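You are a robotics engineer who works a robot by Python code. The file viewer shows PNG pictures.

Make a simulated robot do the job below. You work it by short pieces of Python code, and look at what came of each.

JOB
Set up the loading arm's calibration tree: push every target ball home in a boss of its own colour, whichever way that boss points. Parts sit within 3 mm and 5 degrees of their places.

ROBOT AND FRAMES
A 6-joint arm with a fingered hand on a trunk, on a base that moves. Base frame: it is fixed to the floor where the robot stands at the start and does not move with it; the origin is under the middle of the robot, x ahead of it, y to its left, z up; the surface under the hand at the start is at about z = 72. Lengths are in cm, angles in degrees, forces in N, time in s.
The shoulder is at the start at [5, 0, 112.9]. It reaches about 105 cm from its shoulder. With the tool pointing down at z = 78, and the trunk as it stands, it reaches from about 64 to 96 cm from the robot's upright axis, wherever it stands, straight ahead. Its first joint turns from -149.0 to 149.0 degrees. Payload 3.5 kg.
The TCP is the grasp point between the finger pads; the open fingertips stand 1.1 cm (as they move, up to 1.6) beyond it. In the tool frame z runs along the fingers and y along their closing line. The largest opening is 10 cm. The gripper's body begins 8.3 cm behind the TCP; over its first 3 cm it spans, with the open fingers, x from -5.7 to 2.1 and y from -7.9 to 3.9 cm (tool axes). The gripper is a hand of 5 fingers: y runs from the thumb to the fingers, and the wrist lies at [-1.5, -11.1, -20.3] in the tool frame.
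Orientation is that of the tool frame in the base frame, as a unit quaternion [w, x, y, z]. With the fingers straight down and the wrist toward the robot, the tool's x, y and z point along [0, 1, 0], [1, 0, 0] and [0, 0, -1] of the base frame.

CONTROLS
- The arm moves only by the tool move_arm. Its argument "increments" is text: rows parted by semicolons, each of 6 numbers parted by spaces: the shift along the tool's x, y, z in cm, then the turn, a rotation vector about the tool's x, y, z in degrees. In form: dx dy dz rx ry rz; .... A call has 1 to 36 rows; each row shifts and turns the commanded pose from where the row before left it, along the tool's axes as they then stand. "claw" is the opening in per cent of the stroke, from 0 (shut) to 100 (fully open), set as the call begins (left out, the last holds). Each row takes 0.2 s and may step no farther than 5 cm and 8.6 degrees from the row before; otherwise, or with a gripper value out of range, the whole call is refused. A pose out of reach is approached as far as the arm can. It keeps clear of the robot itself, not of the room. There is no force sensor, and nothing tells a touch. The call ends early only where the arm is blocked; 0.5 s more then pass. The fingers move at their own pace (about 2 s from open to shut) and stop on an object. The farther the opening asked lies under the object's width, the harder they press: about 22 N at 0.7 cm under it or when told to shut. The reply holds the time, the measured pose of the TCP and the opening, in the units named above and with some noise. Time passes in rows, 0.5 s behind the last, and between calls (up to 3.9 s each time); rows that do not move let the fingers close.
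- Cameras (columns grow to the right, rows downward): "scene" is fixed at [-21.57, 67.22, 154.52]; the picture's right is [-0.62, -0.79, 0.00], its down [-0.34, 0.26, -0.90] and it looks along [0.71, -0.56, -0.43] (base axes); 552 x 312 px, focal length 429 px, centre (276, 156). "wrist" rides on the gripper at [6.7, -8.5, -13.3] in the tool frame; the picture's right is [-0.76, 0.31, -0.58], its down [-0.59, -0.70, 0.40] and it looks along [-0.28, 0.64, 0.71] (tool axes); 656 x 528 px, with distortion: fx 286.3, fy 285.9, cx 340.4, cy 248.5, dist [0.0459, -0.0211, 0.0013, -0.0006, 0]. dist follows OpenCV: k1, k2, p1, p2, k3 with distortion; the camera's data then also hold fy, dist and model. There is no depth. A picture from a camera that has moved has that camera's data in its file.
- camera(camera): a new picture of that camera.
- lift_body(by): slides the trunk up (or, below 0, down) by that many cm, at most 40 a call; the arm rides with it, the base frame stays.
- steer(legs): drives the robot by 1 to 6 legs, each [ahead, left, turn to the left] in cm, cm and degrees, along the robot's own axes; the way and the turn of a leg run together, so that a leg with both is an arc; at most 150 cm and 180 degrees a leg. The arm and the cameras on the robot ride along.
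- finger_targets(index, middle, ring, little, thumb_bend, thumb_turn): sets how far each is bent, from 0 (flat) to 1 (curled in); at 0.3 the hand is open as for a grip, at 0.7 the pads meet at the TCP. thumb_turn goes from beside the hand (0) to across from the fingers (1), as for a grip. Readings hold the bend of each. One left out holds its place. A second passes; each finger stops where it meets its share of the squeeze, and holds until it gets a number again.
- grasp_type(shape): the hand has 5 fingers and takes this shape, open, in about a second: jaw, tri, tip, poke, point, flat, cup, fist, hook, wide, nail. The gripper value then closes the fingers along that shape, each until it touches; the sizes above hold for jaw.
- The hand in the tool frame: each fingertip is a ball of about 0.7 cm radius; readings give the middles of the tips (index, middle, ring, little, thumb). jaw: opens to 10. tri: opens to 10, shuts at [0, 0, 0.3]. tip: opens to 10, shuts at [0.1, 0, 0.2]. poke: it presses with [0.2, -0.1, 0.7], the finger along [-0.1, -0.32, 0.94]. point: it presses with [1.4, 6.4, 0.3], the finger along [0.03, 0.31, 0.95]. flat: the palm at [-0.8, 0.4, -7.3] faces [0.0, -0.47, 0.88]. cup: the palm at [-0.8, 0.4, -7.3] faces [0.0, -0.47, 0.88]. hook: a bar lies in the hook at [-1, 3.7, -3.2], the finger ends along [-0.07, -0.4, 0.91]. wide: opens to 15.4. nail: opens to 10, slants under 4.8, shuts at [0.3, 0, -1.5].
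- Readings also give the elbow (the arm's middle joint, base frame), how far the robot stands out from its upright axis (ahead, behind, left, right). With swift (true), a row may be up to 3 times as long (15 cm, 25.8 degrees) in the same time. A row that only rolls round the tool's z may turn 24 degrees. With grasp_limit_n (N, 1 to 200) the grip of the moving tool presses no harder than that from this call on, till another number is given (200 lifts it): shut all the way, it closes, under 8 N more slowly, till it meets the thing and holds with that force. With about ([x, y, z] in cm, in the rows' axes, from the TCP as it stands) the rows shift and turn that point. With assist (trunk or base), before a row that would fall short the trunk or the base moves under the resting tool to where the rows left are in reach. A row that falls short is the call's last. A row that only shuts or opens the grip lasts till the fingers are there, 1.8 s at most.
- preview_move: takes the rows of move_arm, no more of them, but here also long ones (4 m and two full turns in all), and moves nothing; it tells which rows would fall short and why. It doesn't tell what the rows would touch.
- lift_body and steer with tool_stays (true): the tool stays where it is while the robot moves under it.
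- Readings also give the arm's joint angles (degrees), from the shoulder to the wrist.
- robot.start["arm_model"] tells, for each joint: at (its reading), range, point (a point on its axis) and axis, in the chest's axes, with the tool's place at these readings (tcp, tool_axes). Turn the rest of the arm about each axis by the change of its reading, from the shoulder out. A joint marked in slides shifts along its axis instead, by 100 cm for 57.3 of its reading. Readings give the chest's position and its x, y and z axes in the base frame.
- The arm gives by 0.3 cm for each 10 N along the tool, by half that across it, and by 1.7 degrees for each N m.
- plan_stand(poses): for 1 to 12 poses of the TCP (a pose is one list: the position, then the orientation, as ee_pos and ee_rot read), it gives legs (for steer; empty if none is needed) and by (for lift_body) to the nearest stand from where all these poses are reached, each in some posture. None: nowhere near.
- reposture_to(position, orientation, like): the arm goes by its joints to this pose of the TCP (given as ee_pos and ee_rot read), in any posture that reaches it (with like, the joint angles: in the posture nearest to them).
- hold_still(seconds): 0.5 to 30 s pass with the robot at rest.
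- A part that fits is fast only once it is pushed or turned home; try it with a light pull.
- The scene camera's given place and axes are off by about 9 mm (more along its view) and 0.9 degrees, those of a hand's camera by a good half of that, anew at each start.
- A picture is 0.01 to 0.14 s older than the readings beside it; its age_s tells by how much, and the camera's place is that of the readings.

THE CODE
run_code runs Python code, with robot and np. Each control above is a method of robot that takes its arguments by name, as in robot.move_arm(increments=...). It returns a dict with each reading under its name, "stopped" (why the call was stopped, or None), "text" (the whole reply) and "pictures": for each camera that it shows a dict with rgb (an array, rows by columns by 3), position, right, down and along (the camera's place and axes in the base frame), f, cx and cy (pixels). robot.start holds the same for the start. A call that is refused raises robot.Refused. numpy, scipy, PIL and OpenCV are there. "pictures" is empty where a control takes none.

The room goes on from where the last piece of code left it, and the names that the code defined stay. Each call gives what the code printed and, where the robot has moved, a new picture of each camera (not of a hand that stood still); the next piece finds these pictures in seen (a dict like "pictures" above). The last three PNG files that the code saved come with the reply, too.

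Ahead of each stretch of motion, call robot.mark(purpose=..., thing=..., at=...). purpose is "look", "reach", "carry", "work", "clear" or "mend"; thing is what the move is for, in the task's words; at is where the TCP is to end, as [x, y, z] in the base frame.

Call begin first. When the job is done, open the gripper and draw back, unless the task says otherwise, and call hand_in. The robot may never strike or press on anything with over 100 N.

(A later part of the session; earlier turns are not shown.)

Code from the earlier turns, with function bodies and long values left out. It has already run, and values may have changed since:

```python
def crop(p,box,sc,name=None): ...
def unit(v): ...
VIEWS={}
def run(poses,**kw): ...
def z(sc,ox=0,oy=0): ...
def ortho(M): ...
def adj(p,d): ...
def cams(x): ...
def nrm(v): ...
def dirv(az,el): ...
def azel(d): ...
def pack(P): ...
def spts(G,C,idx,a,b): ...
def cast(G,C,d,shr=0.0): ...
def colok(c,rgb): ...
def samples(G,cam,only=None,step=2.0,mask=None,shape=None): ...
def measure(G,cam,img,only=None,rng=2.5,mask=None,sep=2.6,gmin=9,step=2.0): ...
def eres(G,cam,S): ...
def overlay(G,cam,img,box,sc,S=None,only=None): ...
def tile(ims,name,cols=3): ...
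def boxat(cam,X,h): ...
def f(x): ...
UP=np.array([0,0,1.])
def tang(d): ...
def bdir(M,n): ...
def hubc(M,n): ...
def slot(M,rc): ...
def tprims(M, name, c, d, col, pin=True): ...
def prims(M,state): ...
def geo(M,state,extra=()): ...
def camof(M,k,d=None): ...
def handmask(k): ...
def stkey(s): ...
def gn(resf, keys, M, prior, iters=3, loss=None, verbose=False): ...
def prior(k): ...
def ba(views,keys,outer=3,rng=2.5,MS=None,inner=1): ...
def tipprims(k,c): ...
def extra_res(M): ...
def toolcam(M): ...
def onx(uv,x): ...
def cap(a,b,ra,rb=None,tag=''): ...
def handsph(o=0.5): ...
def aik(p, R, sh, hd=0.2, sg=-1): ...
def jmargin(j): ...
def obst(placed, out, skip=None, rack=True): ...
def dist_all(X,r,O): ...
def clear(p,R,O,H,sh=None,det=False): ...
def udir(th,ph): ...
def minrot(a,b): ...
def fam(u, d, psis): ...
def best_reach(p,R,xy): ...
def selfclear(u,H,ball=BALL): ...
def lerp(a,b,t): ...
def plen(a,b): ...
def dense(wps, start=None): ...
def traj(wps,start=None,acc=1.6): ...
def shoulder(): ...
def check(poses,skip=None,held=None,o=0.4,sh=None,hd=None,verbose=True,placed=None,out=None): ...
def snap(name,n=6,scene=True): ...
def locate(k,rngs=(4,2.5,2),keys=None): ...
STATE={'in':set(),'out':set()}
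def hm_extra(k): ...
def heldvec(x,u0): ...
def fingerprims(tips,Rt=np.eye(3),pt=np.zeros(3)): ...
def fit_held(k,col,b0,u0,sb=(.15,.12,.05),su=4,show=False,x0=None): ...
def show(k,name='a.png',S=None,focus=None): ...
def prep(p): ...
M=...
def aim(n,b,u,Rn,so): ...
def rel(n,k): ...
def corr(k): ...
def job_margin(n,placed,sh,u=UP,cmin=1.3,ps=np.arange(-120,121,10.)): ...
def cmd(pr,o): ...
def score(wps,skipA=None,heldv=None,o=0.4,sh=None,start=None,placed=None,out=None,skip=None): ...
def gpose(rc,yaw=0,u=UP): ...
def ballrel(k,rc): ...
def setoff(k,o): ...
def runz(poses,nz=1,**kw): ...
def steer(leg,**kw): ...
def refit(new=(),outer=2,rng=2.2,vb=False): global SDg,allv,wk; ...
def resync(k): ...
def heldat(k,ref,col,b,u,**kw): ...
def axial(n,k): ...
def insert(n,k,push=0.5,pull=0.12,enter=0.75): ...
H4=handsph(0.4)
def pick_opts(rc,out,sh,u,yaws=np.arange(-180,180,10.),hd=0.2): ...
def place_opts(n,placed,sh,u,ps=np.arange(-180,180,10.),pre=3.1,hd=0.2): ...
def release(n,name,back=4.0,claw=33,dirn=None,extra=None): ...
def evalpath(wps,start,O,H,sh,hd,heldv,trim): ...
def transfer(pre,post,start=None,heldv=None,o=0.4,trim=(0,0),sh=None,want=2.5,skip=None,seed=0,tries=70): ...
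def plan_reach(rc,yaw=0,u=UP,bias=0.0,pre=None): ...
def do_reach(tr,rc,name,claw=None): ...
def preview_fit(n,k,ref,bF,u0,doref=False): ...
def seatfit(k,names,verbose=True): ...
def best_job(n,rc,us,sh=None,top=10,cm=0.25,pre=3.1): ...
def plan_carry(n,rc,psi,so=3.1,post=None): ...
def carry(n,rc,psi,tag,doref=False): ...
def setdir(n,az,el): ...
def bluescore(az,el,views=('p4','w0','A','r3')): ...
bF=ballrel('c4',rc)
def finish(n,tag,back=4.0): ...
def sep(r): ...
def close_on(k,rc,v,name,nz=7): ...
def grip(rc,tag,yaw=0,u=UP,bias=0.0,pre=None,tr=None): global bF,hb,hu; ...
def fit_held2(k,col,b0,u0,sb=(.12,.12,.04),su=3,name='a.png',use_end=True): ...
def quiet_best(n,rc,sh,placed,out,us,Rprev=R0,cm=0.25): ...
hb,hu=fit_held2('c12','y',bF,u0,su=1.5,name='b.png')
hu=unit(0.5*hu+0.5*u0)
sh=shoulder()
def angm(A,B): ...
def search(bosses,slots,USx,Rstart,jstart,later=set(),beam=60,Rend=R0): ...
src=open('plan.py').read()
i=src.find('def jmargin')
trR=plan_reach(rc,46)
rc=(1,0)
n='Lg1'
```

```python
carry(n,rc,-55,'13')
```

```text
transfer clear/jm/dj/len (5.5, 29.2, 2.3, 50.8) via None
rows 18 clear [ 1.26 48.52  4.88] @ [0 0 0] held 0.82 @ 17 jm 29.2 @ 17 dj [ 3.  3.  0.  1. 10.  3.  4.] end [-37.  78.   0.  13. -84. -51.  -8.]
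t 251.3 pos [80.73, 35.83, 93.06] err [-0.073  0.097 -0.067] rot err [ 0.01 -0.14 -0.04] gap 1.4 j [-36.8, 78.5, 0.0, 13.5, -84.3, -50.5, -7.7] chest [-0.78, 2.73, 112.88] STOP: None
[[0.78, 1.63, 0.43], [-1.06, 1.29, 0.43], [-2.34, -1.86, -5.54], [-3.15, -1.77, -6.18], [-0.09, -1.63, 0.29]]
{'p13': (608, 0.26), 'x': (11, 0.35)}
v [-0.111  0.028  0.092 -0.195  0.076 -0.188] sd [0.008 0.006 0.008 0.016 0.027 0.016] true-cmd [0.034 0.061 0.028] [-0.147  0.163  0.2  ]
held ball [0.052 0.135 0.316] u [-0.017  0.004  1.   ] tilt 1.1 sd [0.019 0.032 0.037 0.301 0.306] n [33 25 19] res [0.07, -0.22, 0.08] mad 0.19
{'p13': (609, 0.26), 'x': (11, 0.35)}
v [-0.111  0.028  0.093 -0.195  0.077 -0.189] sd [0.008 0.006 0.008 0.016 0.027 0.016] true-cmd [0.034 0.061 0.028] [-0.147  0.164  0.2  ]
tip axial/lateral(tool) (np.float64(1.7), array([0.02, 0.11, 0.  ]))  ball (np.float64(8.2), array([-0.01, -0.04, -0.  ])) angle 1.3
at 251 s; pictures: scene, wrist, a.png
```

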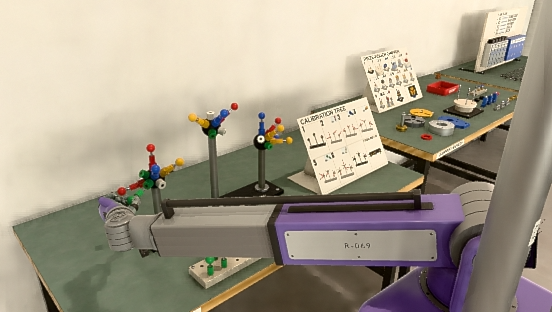

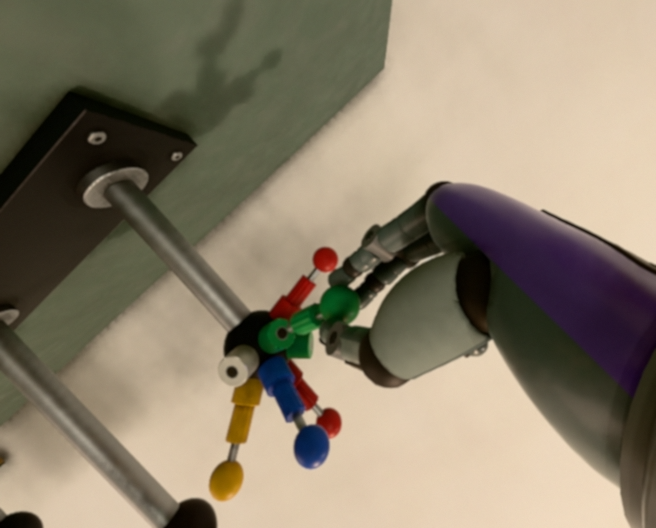

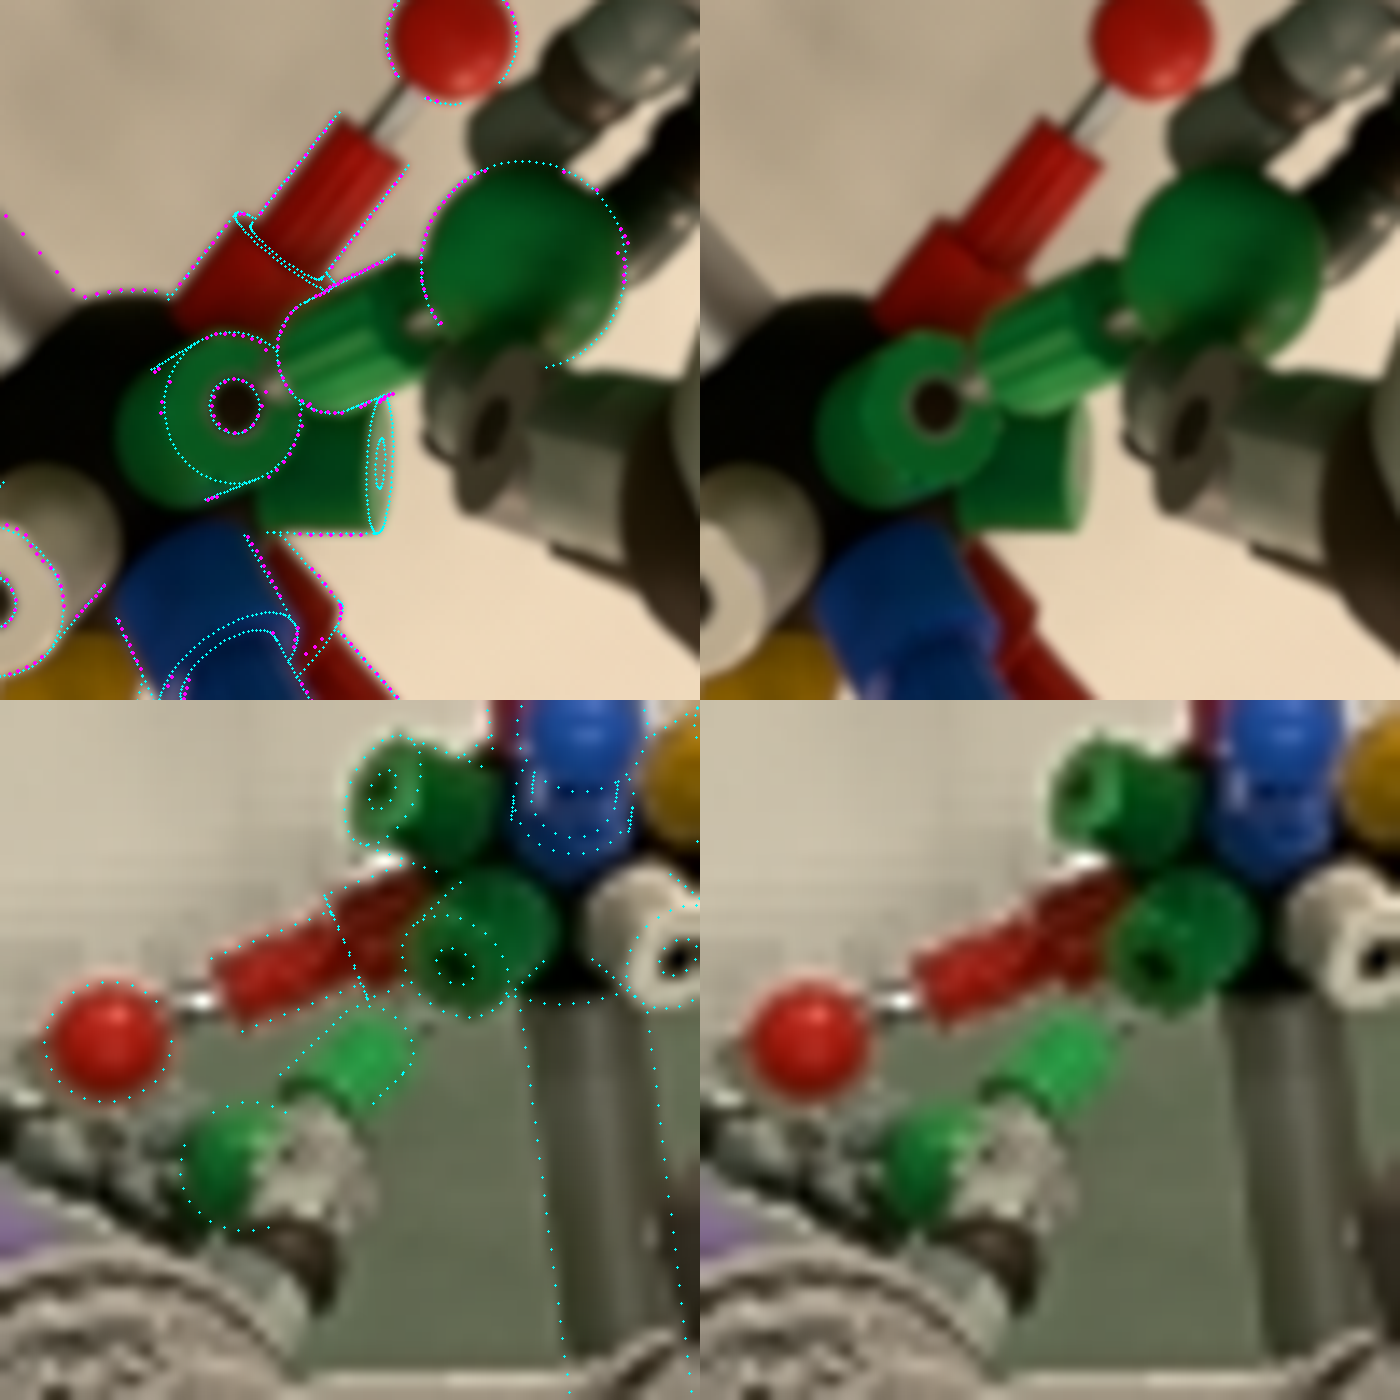

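```python
finish(n,'13')
for rc_ in ((0,0),(0,1),(1,1)):
    print(rc_);res=best_job('Lg0',rc_,[(t,p) for t in(22,26,30) for p in (-60,-75,-90,-105,-120)],top=5)
```

```text
t 252.4 pos [82.42, 34.04, 93.19] err [0.07  0.153 0.095] rot err [-0.27 -0.02 -0.01] gap 1.4 j [-35.0, 78.5, 0.0, 13.8, -84.9, -49.7, -7.8] chest [-0.76, 2.72, 112.88] STOP: None
{'ip13': (608, 0.28), 'x': (11, 0.35)}
v [-0.031  0.024  0.178 -0.149  0.081 -0.202] sd [0.007 0.005 0.007 0.016 0.025 0.016] true-cmd [0.206 0.034 0.114] [0.015 0.276 0.389]
held ball [0.045 0.14  0.323] u [-0.019 -0.001  1.   ] tilt 0.4 sd [0.035 0.054 0.078 0.431 0.392] n [34 29 13] res [0.05, -0.19, 0.13] mad 0.28
tip axial/lateral(tool) (np.float64(-0.85), array([-0.13,  0.08, -0.  ]))  ball (np.float64(5.65), array([-0.12,  0.09, -0.  ])) angle 0.1
give -0.05 standoff 0.60 lat 0.15
t 254.2 pos [82.97, 33.34, 93.12] err [ 0.354 -0.219  0.027] rot err [-0.27 -0.02 -0.01] gap 1.36 j [-34.5, 78.4, 0.0, 13.8, -85.0, -49.2, -7.8] chest [-0.73, 2.73, 112.88] STOP: None
{'hp13': (594, 0.29), 'x': (11, 0.35)}
v [-0.01  -0.047 -0.052 -0.117  0.119 -0.232] sd [0.007 0.005 0.007 0.016 0.024 0.016] true-cmd [ 0.29  -0.204  0.052] [0.017 0.317 0.347]
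held ball [0.034 0.122 0.333] u [-0.024  0.002  1.   ] tilt 0.4 sd [0.037 0.057 0.084 0.431 0.345] n [30 27  7] res [-0.07, -0.22, 1.24] mad 0.34
SEAT standoff -0.07 lat 0.05 tips [[0.8, 1.49, 0.34], [-1.03, 1.27, 0.35], [-2.34, -1.86, -5.54], [-3.15, -1.77, -6.18], [-0.33, -1.6, 0.33]]
OK
rows 3 clear [ 5.64 64.12 12.72] @ [0 0 0] held 9.0 @ 0 jm 27.5 @ 0 dj [1. 0. 0. 0. 0. 1. 0.] end [-38.  78.   0.  14. -85. -53.  -7.]
t 256.4 pos [80.27, 36.66, 93.25] err [ 0.14  -0.032  0.094] rot err [-0.26 -0.09 -0.16] gap 3.15 j [-37.9, 78.5, 0.0, 13.7, -84.6, -52.5, -7.4] chest [-0.78, 2.74, 112.88] STOP: None
[[0.8, 2.34, 0.4], [-0.9, 2.45, 0.47], [-2.42, -1.66, -4.1], [-3.32, -1.59, -4.85], [-0.08, -2.51, 0.31]]
{'r13': (614, 0.26), 'x': (11, 0.35)}
v [ 0.005  0.022  0.034 -0.085  0.066  0.004] sd [0.008 0.006 0.008 0.015 0.024 0.016] true-cmd [ 0.176 -0.047  0.081] [-0.028  0.164  0.339]
seat Lg1 axial -0.02 lateral 0.02 sd 0.09 n 64
seat Lg1 axial -0.30 lateral 0.03 sd 0.18 n 19
(0, 0)
cost th ph yaw c1 m1 psi c2 m2 ang
[[  4.3  26.  -90.  -30.    1.3   7.1  10.    2.8  12.5  58.8]
 [  4.3  26.  -75.  -30.    1.4  12.4   0.    2.8  12.3  63.7]
 [  4.3  30.  -60.  -20.    1.8  10.    0.    2.8  12.2  59. ]
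 [  4.3  26.  -90.  -40.    1.   15.6  10.    2.8  12.5  63.9]
 [  4.3  30.  -75.  -30.    1.4  12.7  10.    2.7  13.6  59.6]]
(0, 1)
cost th ph yaw c1 m1 psi c2 m2 ang
[[   4.8   30.   -75.    90.     1.    27.2  -30.     2.7   12.2   70.6]
 [   4.8   30.  -105.    60.     0.8   22.2  -20.     2.7   11.9   59.4]
 [   4.8   30.  -105.    90.     1.    18.3  -20.     2.7   11.9   77.8]
 [   4.8   26.   -90.    90.     1.    23.6  -20.     2.8   11.4   78.7]
 [   4.8   30.  -105.    50.     0.8   12.5  -20.     2.7   11.9   55.4]]
(1, 1)
cost th ph yaw c1 m1 psi c2 m2 ang
[[   4.3   26.   -75.    50.     1.1   15.1  -20.     2.8   12.2   56. ]
 [   4.3   26.   -90.    50.     1.2   19.8  -20.     2.8   11.4   55.8]
 [   4.3   26.  -105.    50.     1.2   25.2  -10.     2.8   12.7   60.4]
 [   4.4   26.   -75.    60.     1.7   23.2  -20.     2.8   12.2   60.2]
 [   4.4   26.   -90.    50.     1.2   19.8  -10.     2.8   13.8   60.1]]
at 256 s; pictures: scene, wrist, a.png
```

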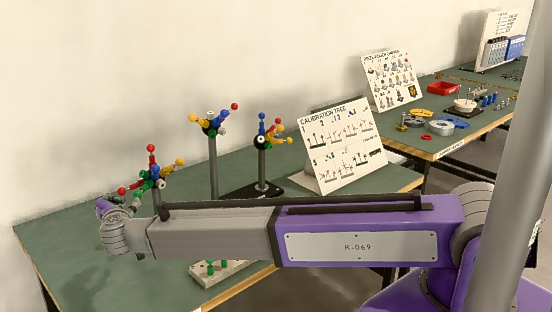

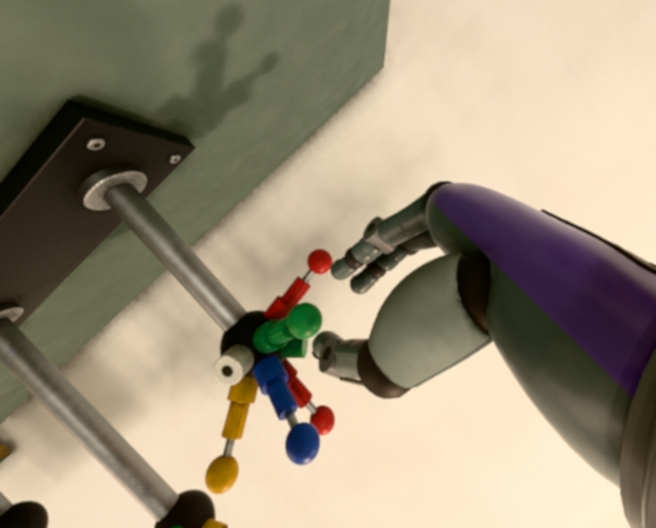

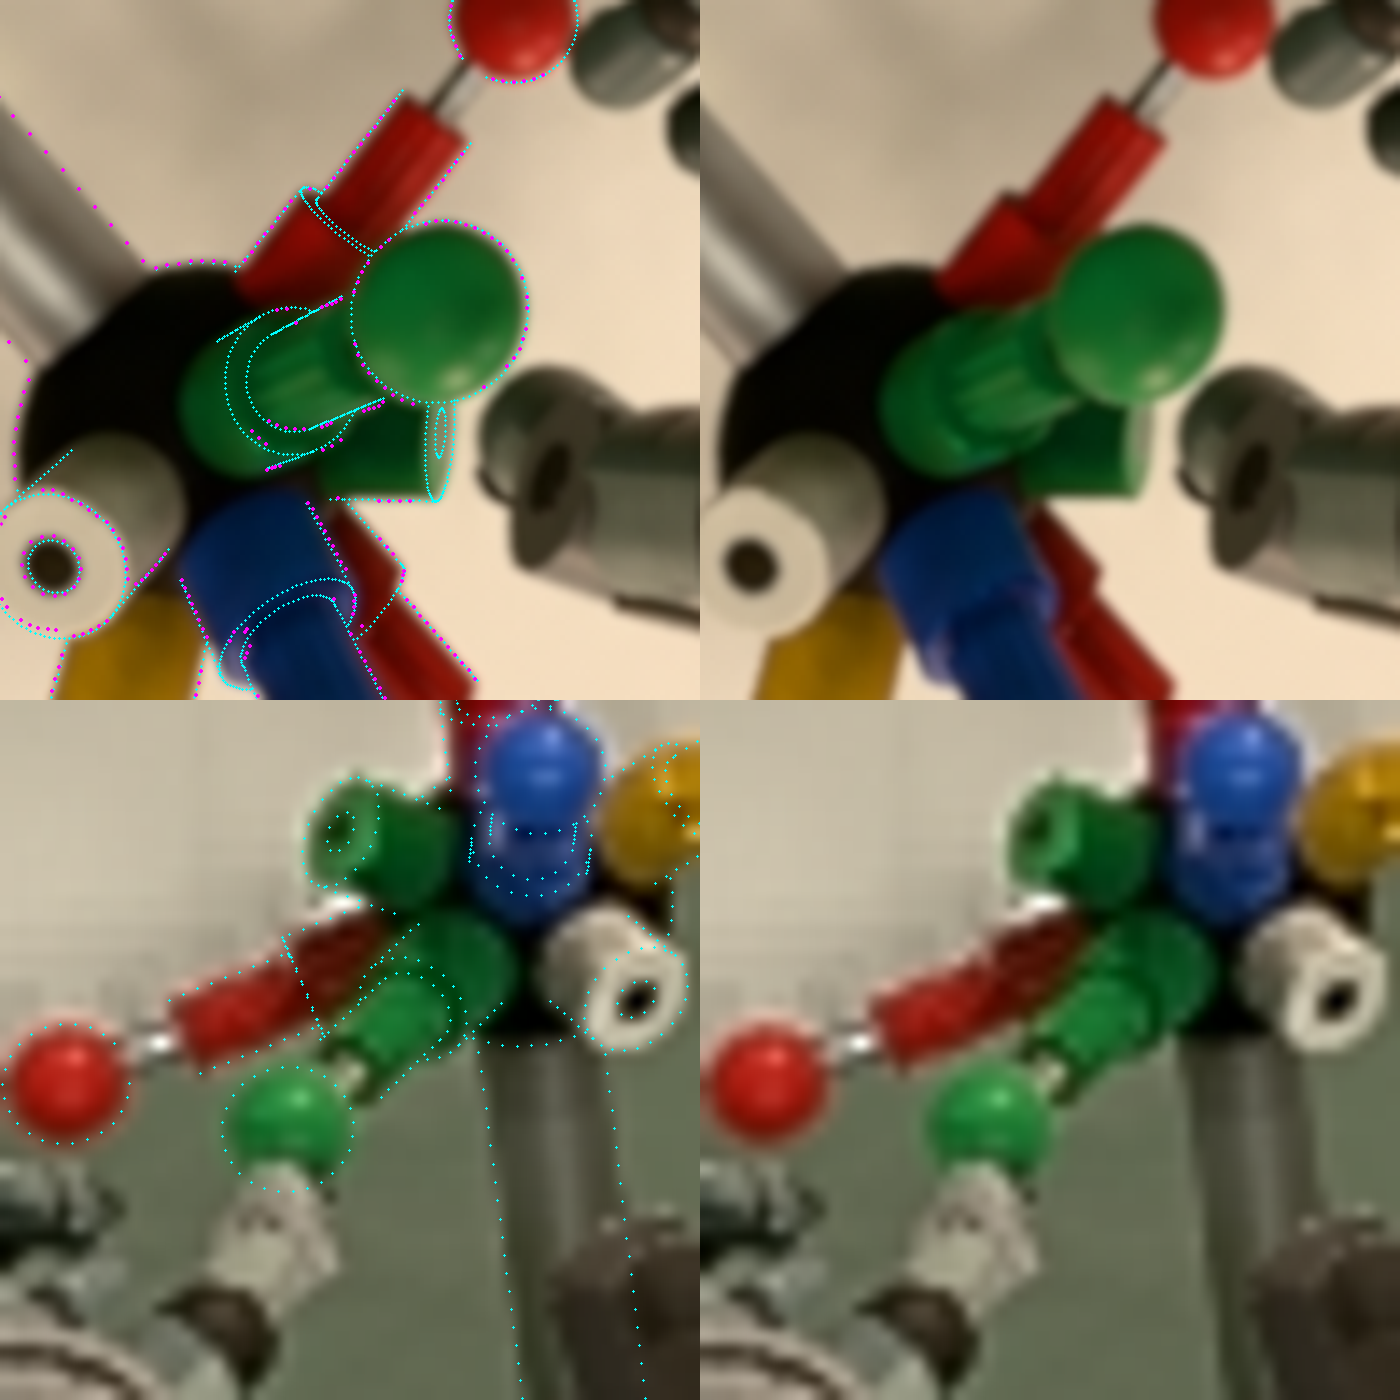

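```python
rc=(1,1); n='Lg0'; U=udir(26,-72)
trR=plan_reach(rc,58,U)
cc=check(trR,skip=rc,verbose=False);assert cc[0]>0.9 and cc[2]>5
grip(rc,'14',58,U,tr=trR)
u0=camof(M,'c14')['tR'].T@(-UP);print(u0)
hb2,hu2=fit_held2('c14','g',bF,u0,su=1.5,name='b.png')
```

```text
transfer clear/jm/dj/len (3.2, 15.4, 3.0, 51.2) via [-0.9  2.1  1.7  3.  10.1 -0.4  0.2]
rows 17 clear [ 1.47 39.02  2.93] @ [15 16 16] held 9.0 @ 0 jm 15.4 @ 11 dj [ 5.  3.  0.  1. 16.  6. 12.] end [  -0.   70.    0.    5.   70.  -51. -103.]
t 260.3 pos [66.9, 18.91, 79.53] err [ 0.109 -0.032  0.074] rot err [-0.17  0.01 -0.17] gap 3.15 j [-0.2, 69.8, 0.0, 4.9, 70.2, -51.2, -103.6] chest [-0.87, 2.54, 112.92] STOP: None
{'g14': (585, 0.26), 'x': (11, 0.35)}
v [ 0.022 -0.028 -0.029 -0.039  0.112  0.136] sd [0.003 0.005 0.009 0.019 0.022 0.012] true-cmd [ 0.07  -0.053  0.086] [ 0.215 -0.008  0.113]
ball in tool [ 0.022 -0.022  0.311] tips [[0.8, 2.34, 0.4], [-0.9, 2.45, 0.47], [-0.08, -2.51, 0.31]]
corr [-0.005 -0.021 -0.055]
t 262.4 pos [66.96, 18.92, 79.36] err [ 0.174 -0.001 -0.041] rot err [-0.17  0.01 -0.17] gap 1.35 j [-0.2, 69.7, 0.0, 5.0, 70.2, -51.1, -103.7] chest [-0.86, 2.54, 112.92] STOP: None
{'c14': (532, 0.27), 'x': (11, 0.35)}
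v [ 0.057 -0.006 -0.127 -0.007  0.135  0.132] sd [0.003 0.006 0.009 0.02  0.022 0.012] true-cmd [ 0.083 -0.017  0.063] [0.196 0.026 0.121]
ball in tool [ 0.011 -0.005  0.234] tips [[0.92, 1.47, 0.41], [-0.97, 1.41, 0.41], [0.03, -1.57, 0.23]]
held ball [0.019 0.187 0.216] u [ 0.118 -0.438  0.891] tilt 1.6 sd [0.016 0.025 0.028 0.586 0.57 ] n [55 40 13] res [-0.02, -0.05, -0.06] mad 0.41
[ 0.137 -0.418  0.898]
held2 ball [0.022 0.17  0.196] u [ 0.121 -0.439  0.89 ] tilt 1.6 sd [0.021 0.039 0.034 0.771 0.705] off [0.036 0.059] e [0.003] n 68 [11  7]
at 262 s; pictures: scene, wrist, a.png, b.png
```

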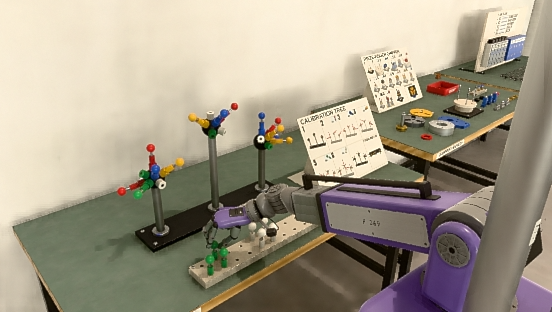

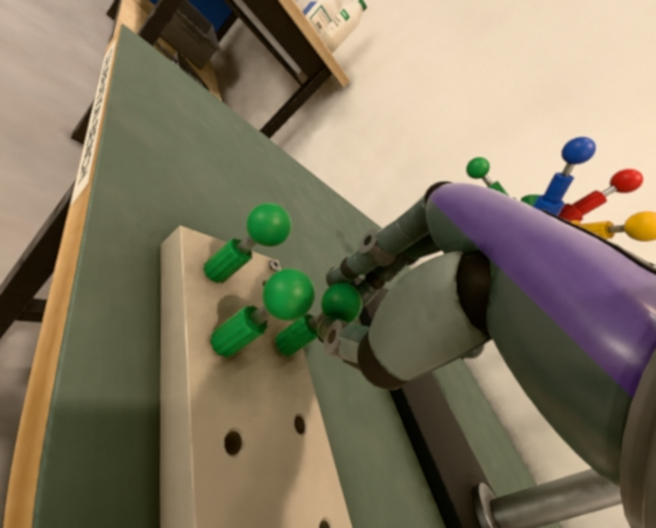

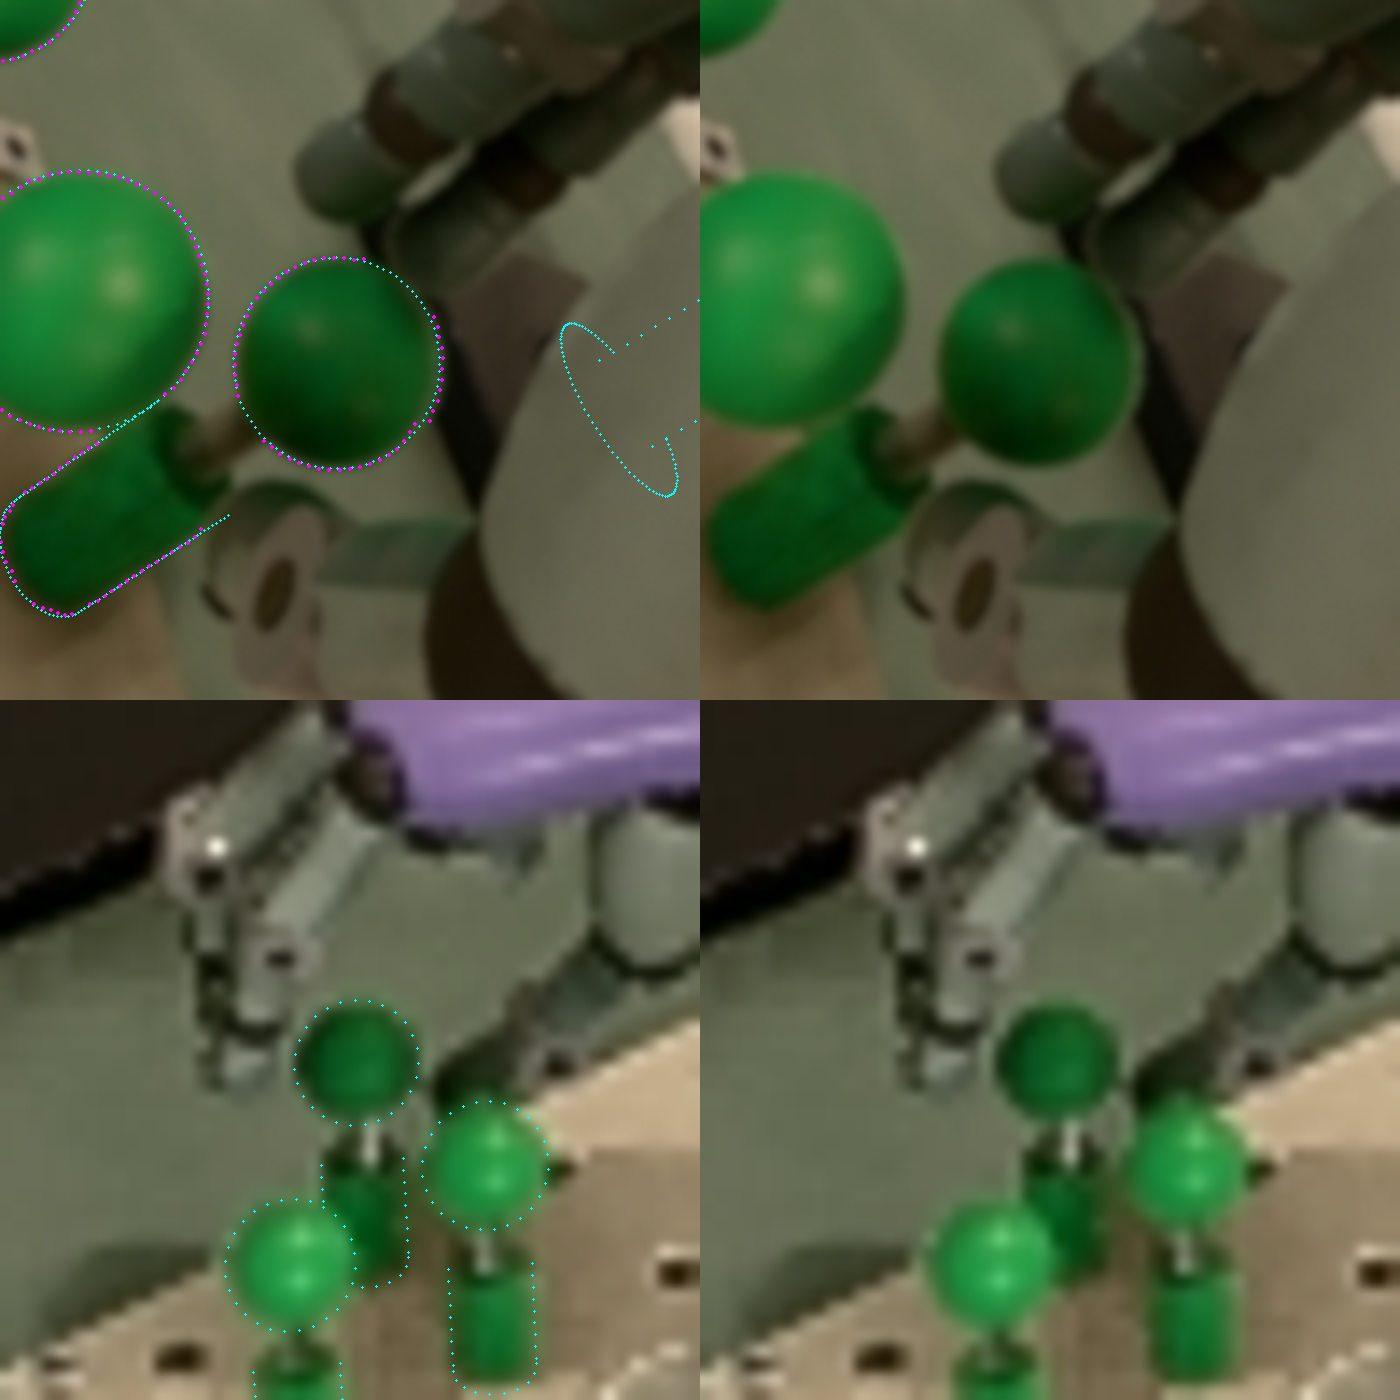

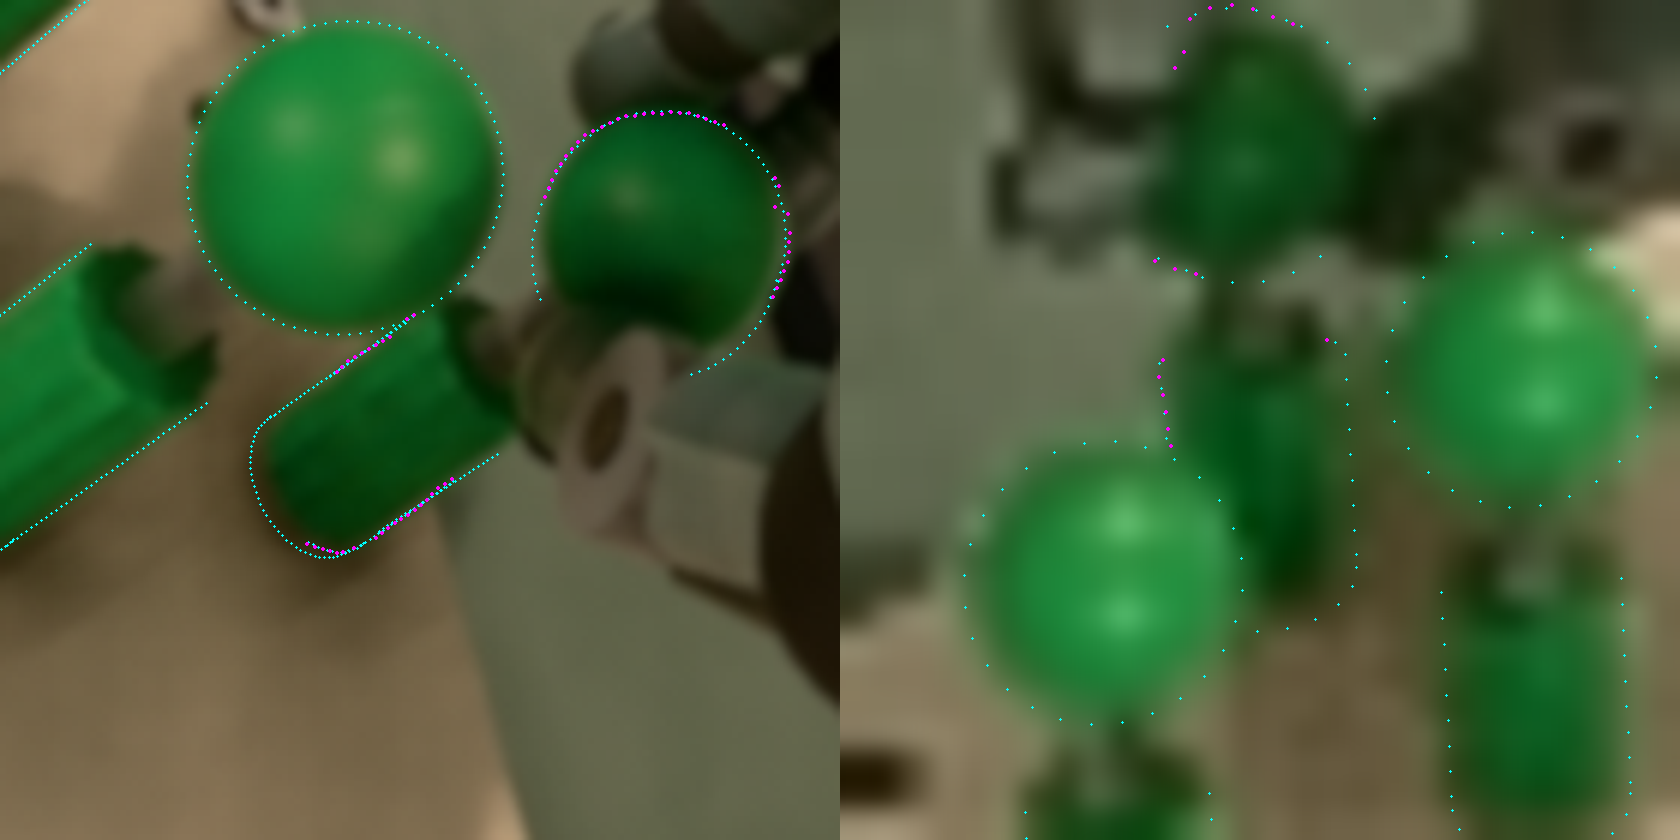

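```python
hu=unit(hu+hu2+u0);hb=(hb+hb2)/2
trC,cc=plan_carry(n,rc,-15);print(cc)
assert cc[0]>0.8 and cc[1]>0.6 and cc[2]>4
robot.mark(purpose='carry',thing='green target ball',at=aim(n,hb,hu,trC[-1][1],0)[0].tolist())
r=run(trC);print(r['fingertips']);assert r['stopped'] is None and 1.0<r['finger_gap']<2.3
preview_fit(n,'p14','c14',bF,u0)
b1,u1,_=VIEWS['p14']['held']
b2,u2=fit_held2('p14','g',hb,hu,su=1.5,name='b.png');rel(n,'p14')
```

```text
transfer clear/jm/dj/len (2.5, 12.7, 3.8, 52.9) via [  1.    4.9   4.4  -4.1  -3.5 -13.4   0.3]
rows 14 clear [ 1.45 39.28  4.08] @ [0 0 0] held 0.8 @ 13 jm 12.7 @ 12 dj [ 6.  4.  0.  3. 20.  8. 18.] end [-30.  91.   0.  16. -46. -49. -11.]
(np.float64(1.4472810851452103), np.float64(0.7962005948130805), np.float64(12.705230890361506))
t 265.7 pos [88.33, 35.82, 101.11] err [0.1   0.051 0.078] rot err [-0.2  -0.06  0.35] gap 1.4 j [-29.9, 91.6, 0.0, 16.3, -46.2, -48.4, -10.9] chest [-0.83, 2.74, 112.9] STOP: None
[[1.03, 1.58, 0.46], [-0.75, 1.49, 0.43], [-2.32, -1.85, -5.54], [-3.22, -1.65, -6.23], [0.03, -1.57, 0.23]]
{'p14': (830, 0.32), 'x': (11, 0.35)}
v [-0.008 -0.009  0.003  0.01   0.211 -0.102] sd [0.004 0.003 0.009 0.013 0.015 0.016] true-cmd [0.097 0.039 0.083] [ 0.319 -0.147 -0.006]
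held ball [0.13  0.116 0.175] u [ 0.097 -0.445  0.89 ] tilt 1.4 sd [0.018 0.026 0.033 0.29  0.335] n [45 44 22] res [-0.02, -0.31, 0.07] mad 0.37
{'p14': (830, 0.32), 'x': (11, 0.35)}
v [-0.008 -0.01   0.003  0.01   0.211 -0.102] sd [0.004 0.003 0.009 0.013 0.015 0.016] true-cmd [0.097 0.039 0.083] [ 0.319 -0.147 -0.006]
tip axial/lateral(tool) (np.float64(1.7), array([ 0.04, -0.18, -0.09]))  ball (np.float64(8.2), array([ 0.18, -0.1 , -0.07])) angle 1.5
held2 ball [0.126 0.123 0.183] u [ 0.102 -0.453  0.886] tilt 1.8 sd [0.017 0.025 0.033 0.55  0.523] off [-0.101  0.002] e [-0.035] n 113 [ 0 16  6]
tip axial/lateral(tool) (np.float64(1.69), array([ 0.07, -0.22, -0.11]))  ball (np.float64(8.19), array([ 0.18, -0.09, -0.07])) angle 1.6
at 266 s; pictures: scene, wrist, a.png, b.png
```

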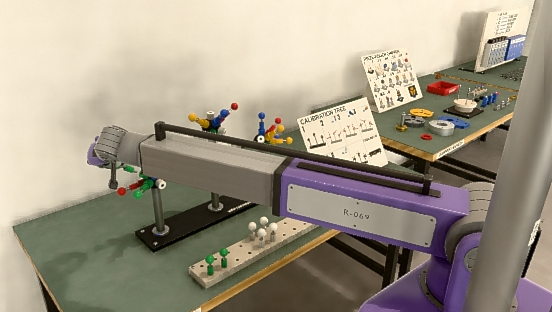

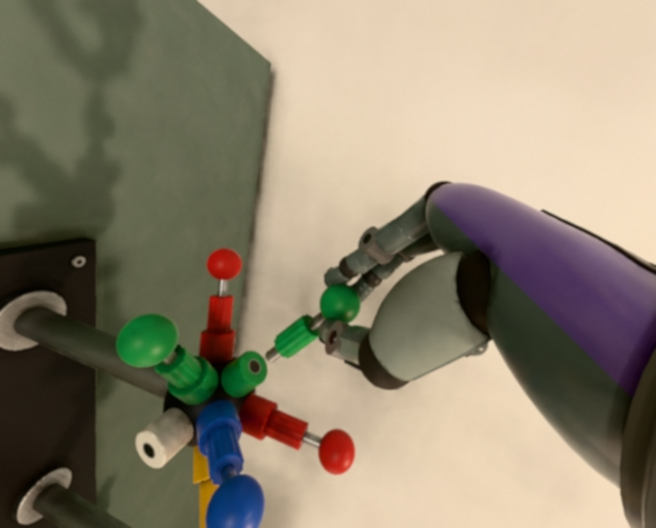

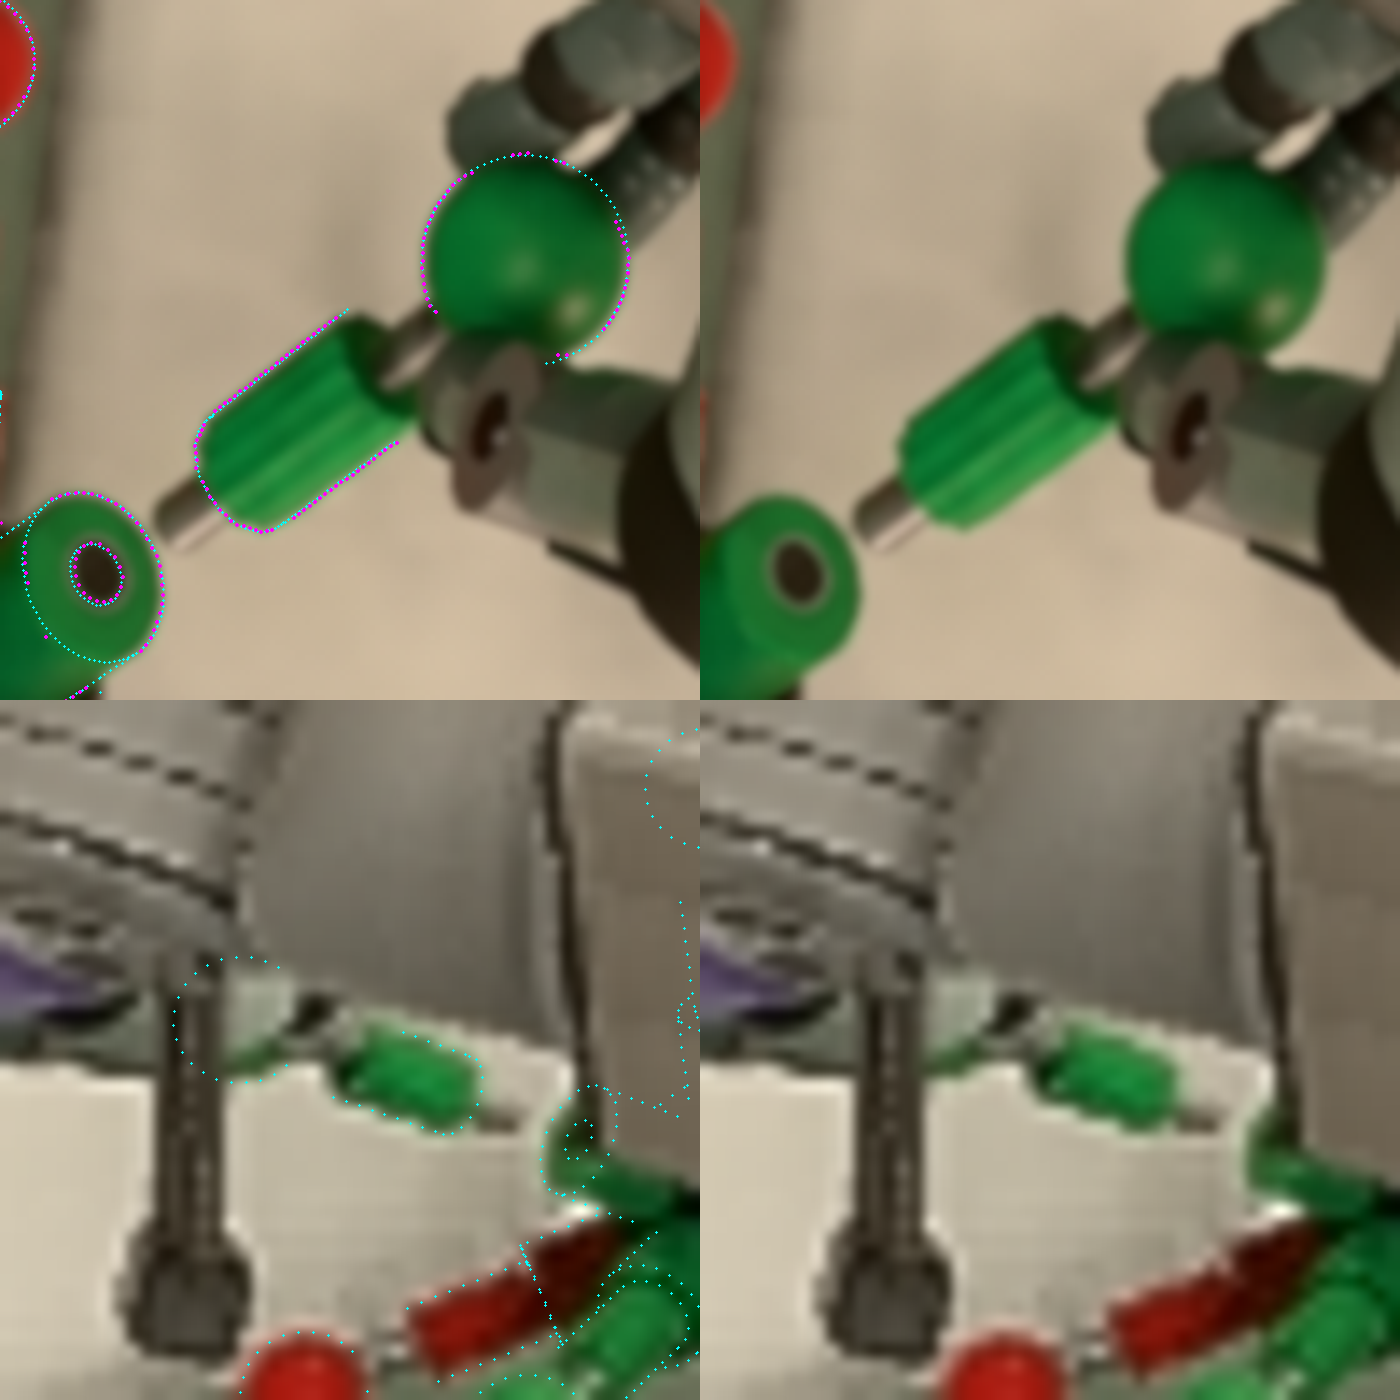

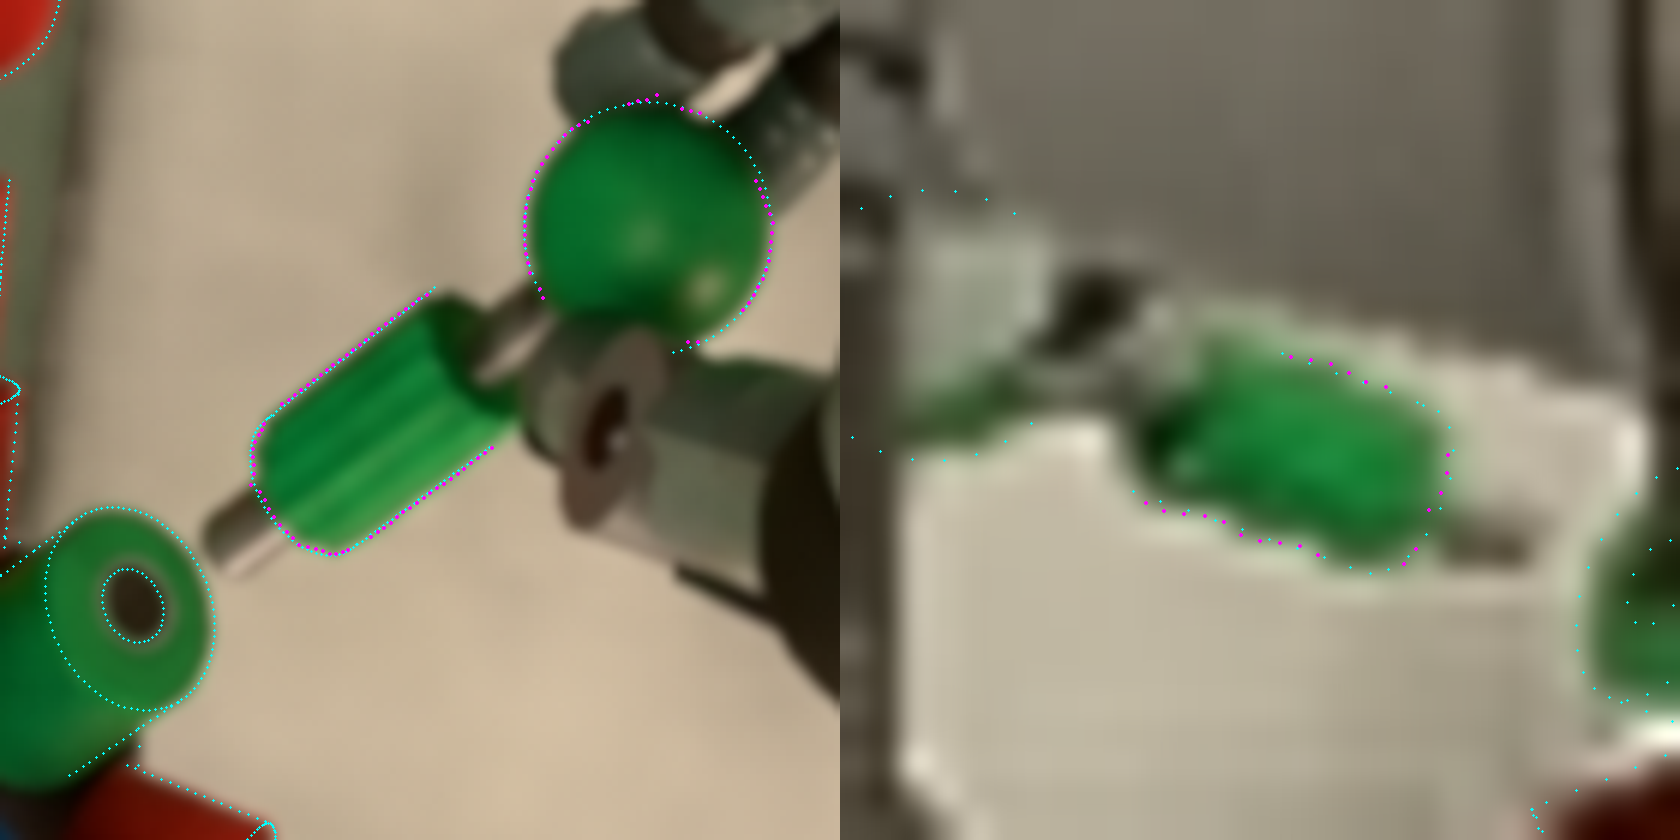

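```python
ok=insert(n,'p14',push=0.48,pull=0.13);print(ok)
```

```text
t 266.8 pos [88.49, 34.43, 100.02] err [-0.038  0.624  0.375] rot err [-0.15 -0.1   0.13] gap 1.44 j [-28.4, 90.7, 0.0, 15.7, -45.0, -45.6, -11.3] chest [-0.78, 2.82, 112.79] STOP: None
{'ip14': (805, 0.31), 'x': (11, 0.35)}
v [-0.044 -0.076  0.115 -0.03   0.013 -0.147] sd [0.003 0.002 0.007 0.014 0.014 0.016] true-cmd [-0.021  0.484  0.341] [-0.001 -0.133  0.156]
held ball [0.185 0.153 0.022] u [ 0.167 -0.389  0.906] tilt 5.4 sd [0.027 0.036 0.053 0.377 0.368] n [54 43 22] res [0.06, -0.35, 0.24] mad 0.44
tip axial/lateral(tool) (np.float64(-0.02), array([0.56, 0.32, 0.09]))  ball (np.float64(6.45), array([ 0.18, -0.08, -0.06])) angle 5.1
give 0.64 standoff 1.42 lat 0.20
NOT ENTERED
False
at 267 s; pictures: scene, wrist
```

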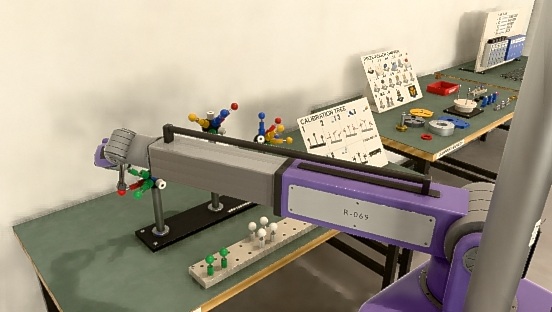

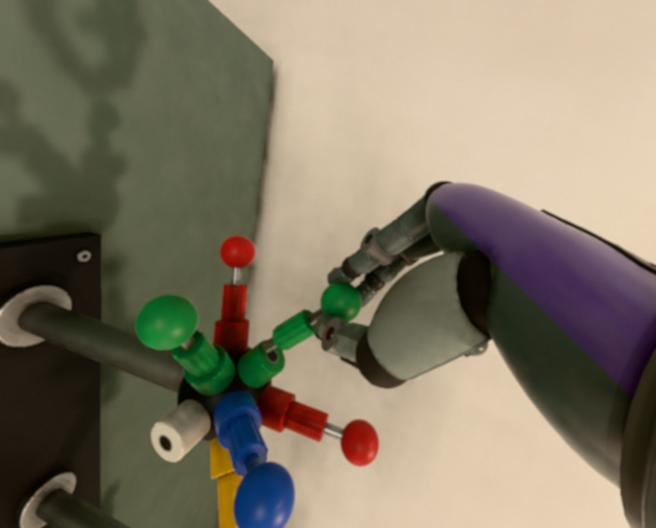

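```python
k='ip14';c=camof(M,k);F=hubc(M,n)+bdir(M,n)*6.3
p=VIEWS[k];G=geo(M,p['state'],p['extra'](c))
c0=camof(M,'p14');G0=geo(M,p['state'],VIEWS['p14']['extra'](c0))
tile([overlay(G,c,p['rgb'],boxat(c,F,40),10),crop(p,boxat(c,F,40),10),overlay(G0,c0,VIEWS['p14']['rgb'],boxat(c0,F,40),10),crop(VIEWS['p14'],boxat(c0,F,40),10)],'a.png',2)
src=open('held.py').read()
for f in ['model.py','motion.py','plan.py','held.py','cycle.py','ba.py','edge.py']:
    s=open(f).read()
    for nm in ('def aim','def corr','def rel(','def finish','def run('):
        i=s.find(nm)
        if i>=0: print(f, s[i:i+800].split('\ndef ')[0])
import dis
print(M['tg'],M['dim'], M['bLg0'] if 'bLg0' in M else [k for k in M if 'Lg0' in k])
```

```text
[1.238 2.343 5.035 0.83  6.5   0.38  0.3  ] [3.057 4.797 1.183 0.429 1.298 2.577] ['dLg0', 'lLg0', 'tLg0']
at 267 s; pictures: a.png
```

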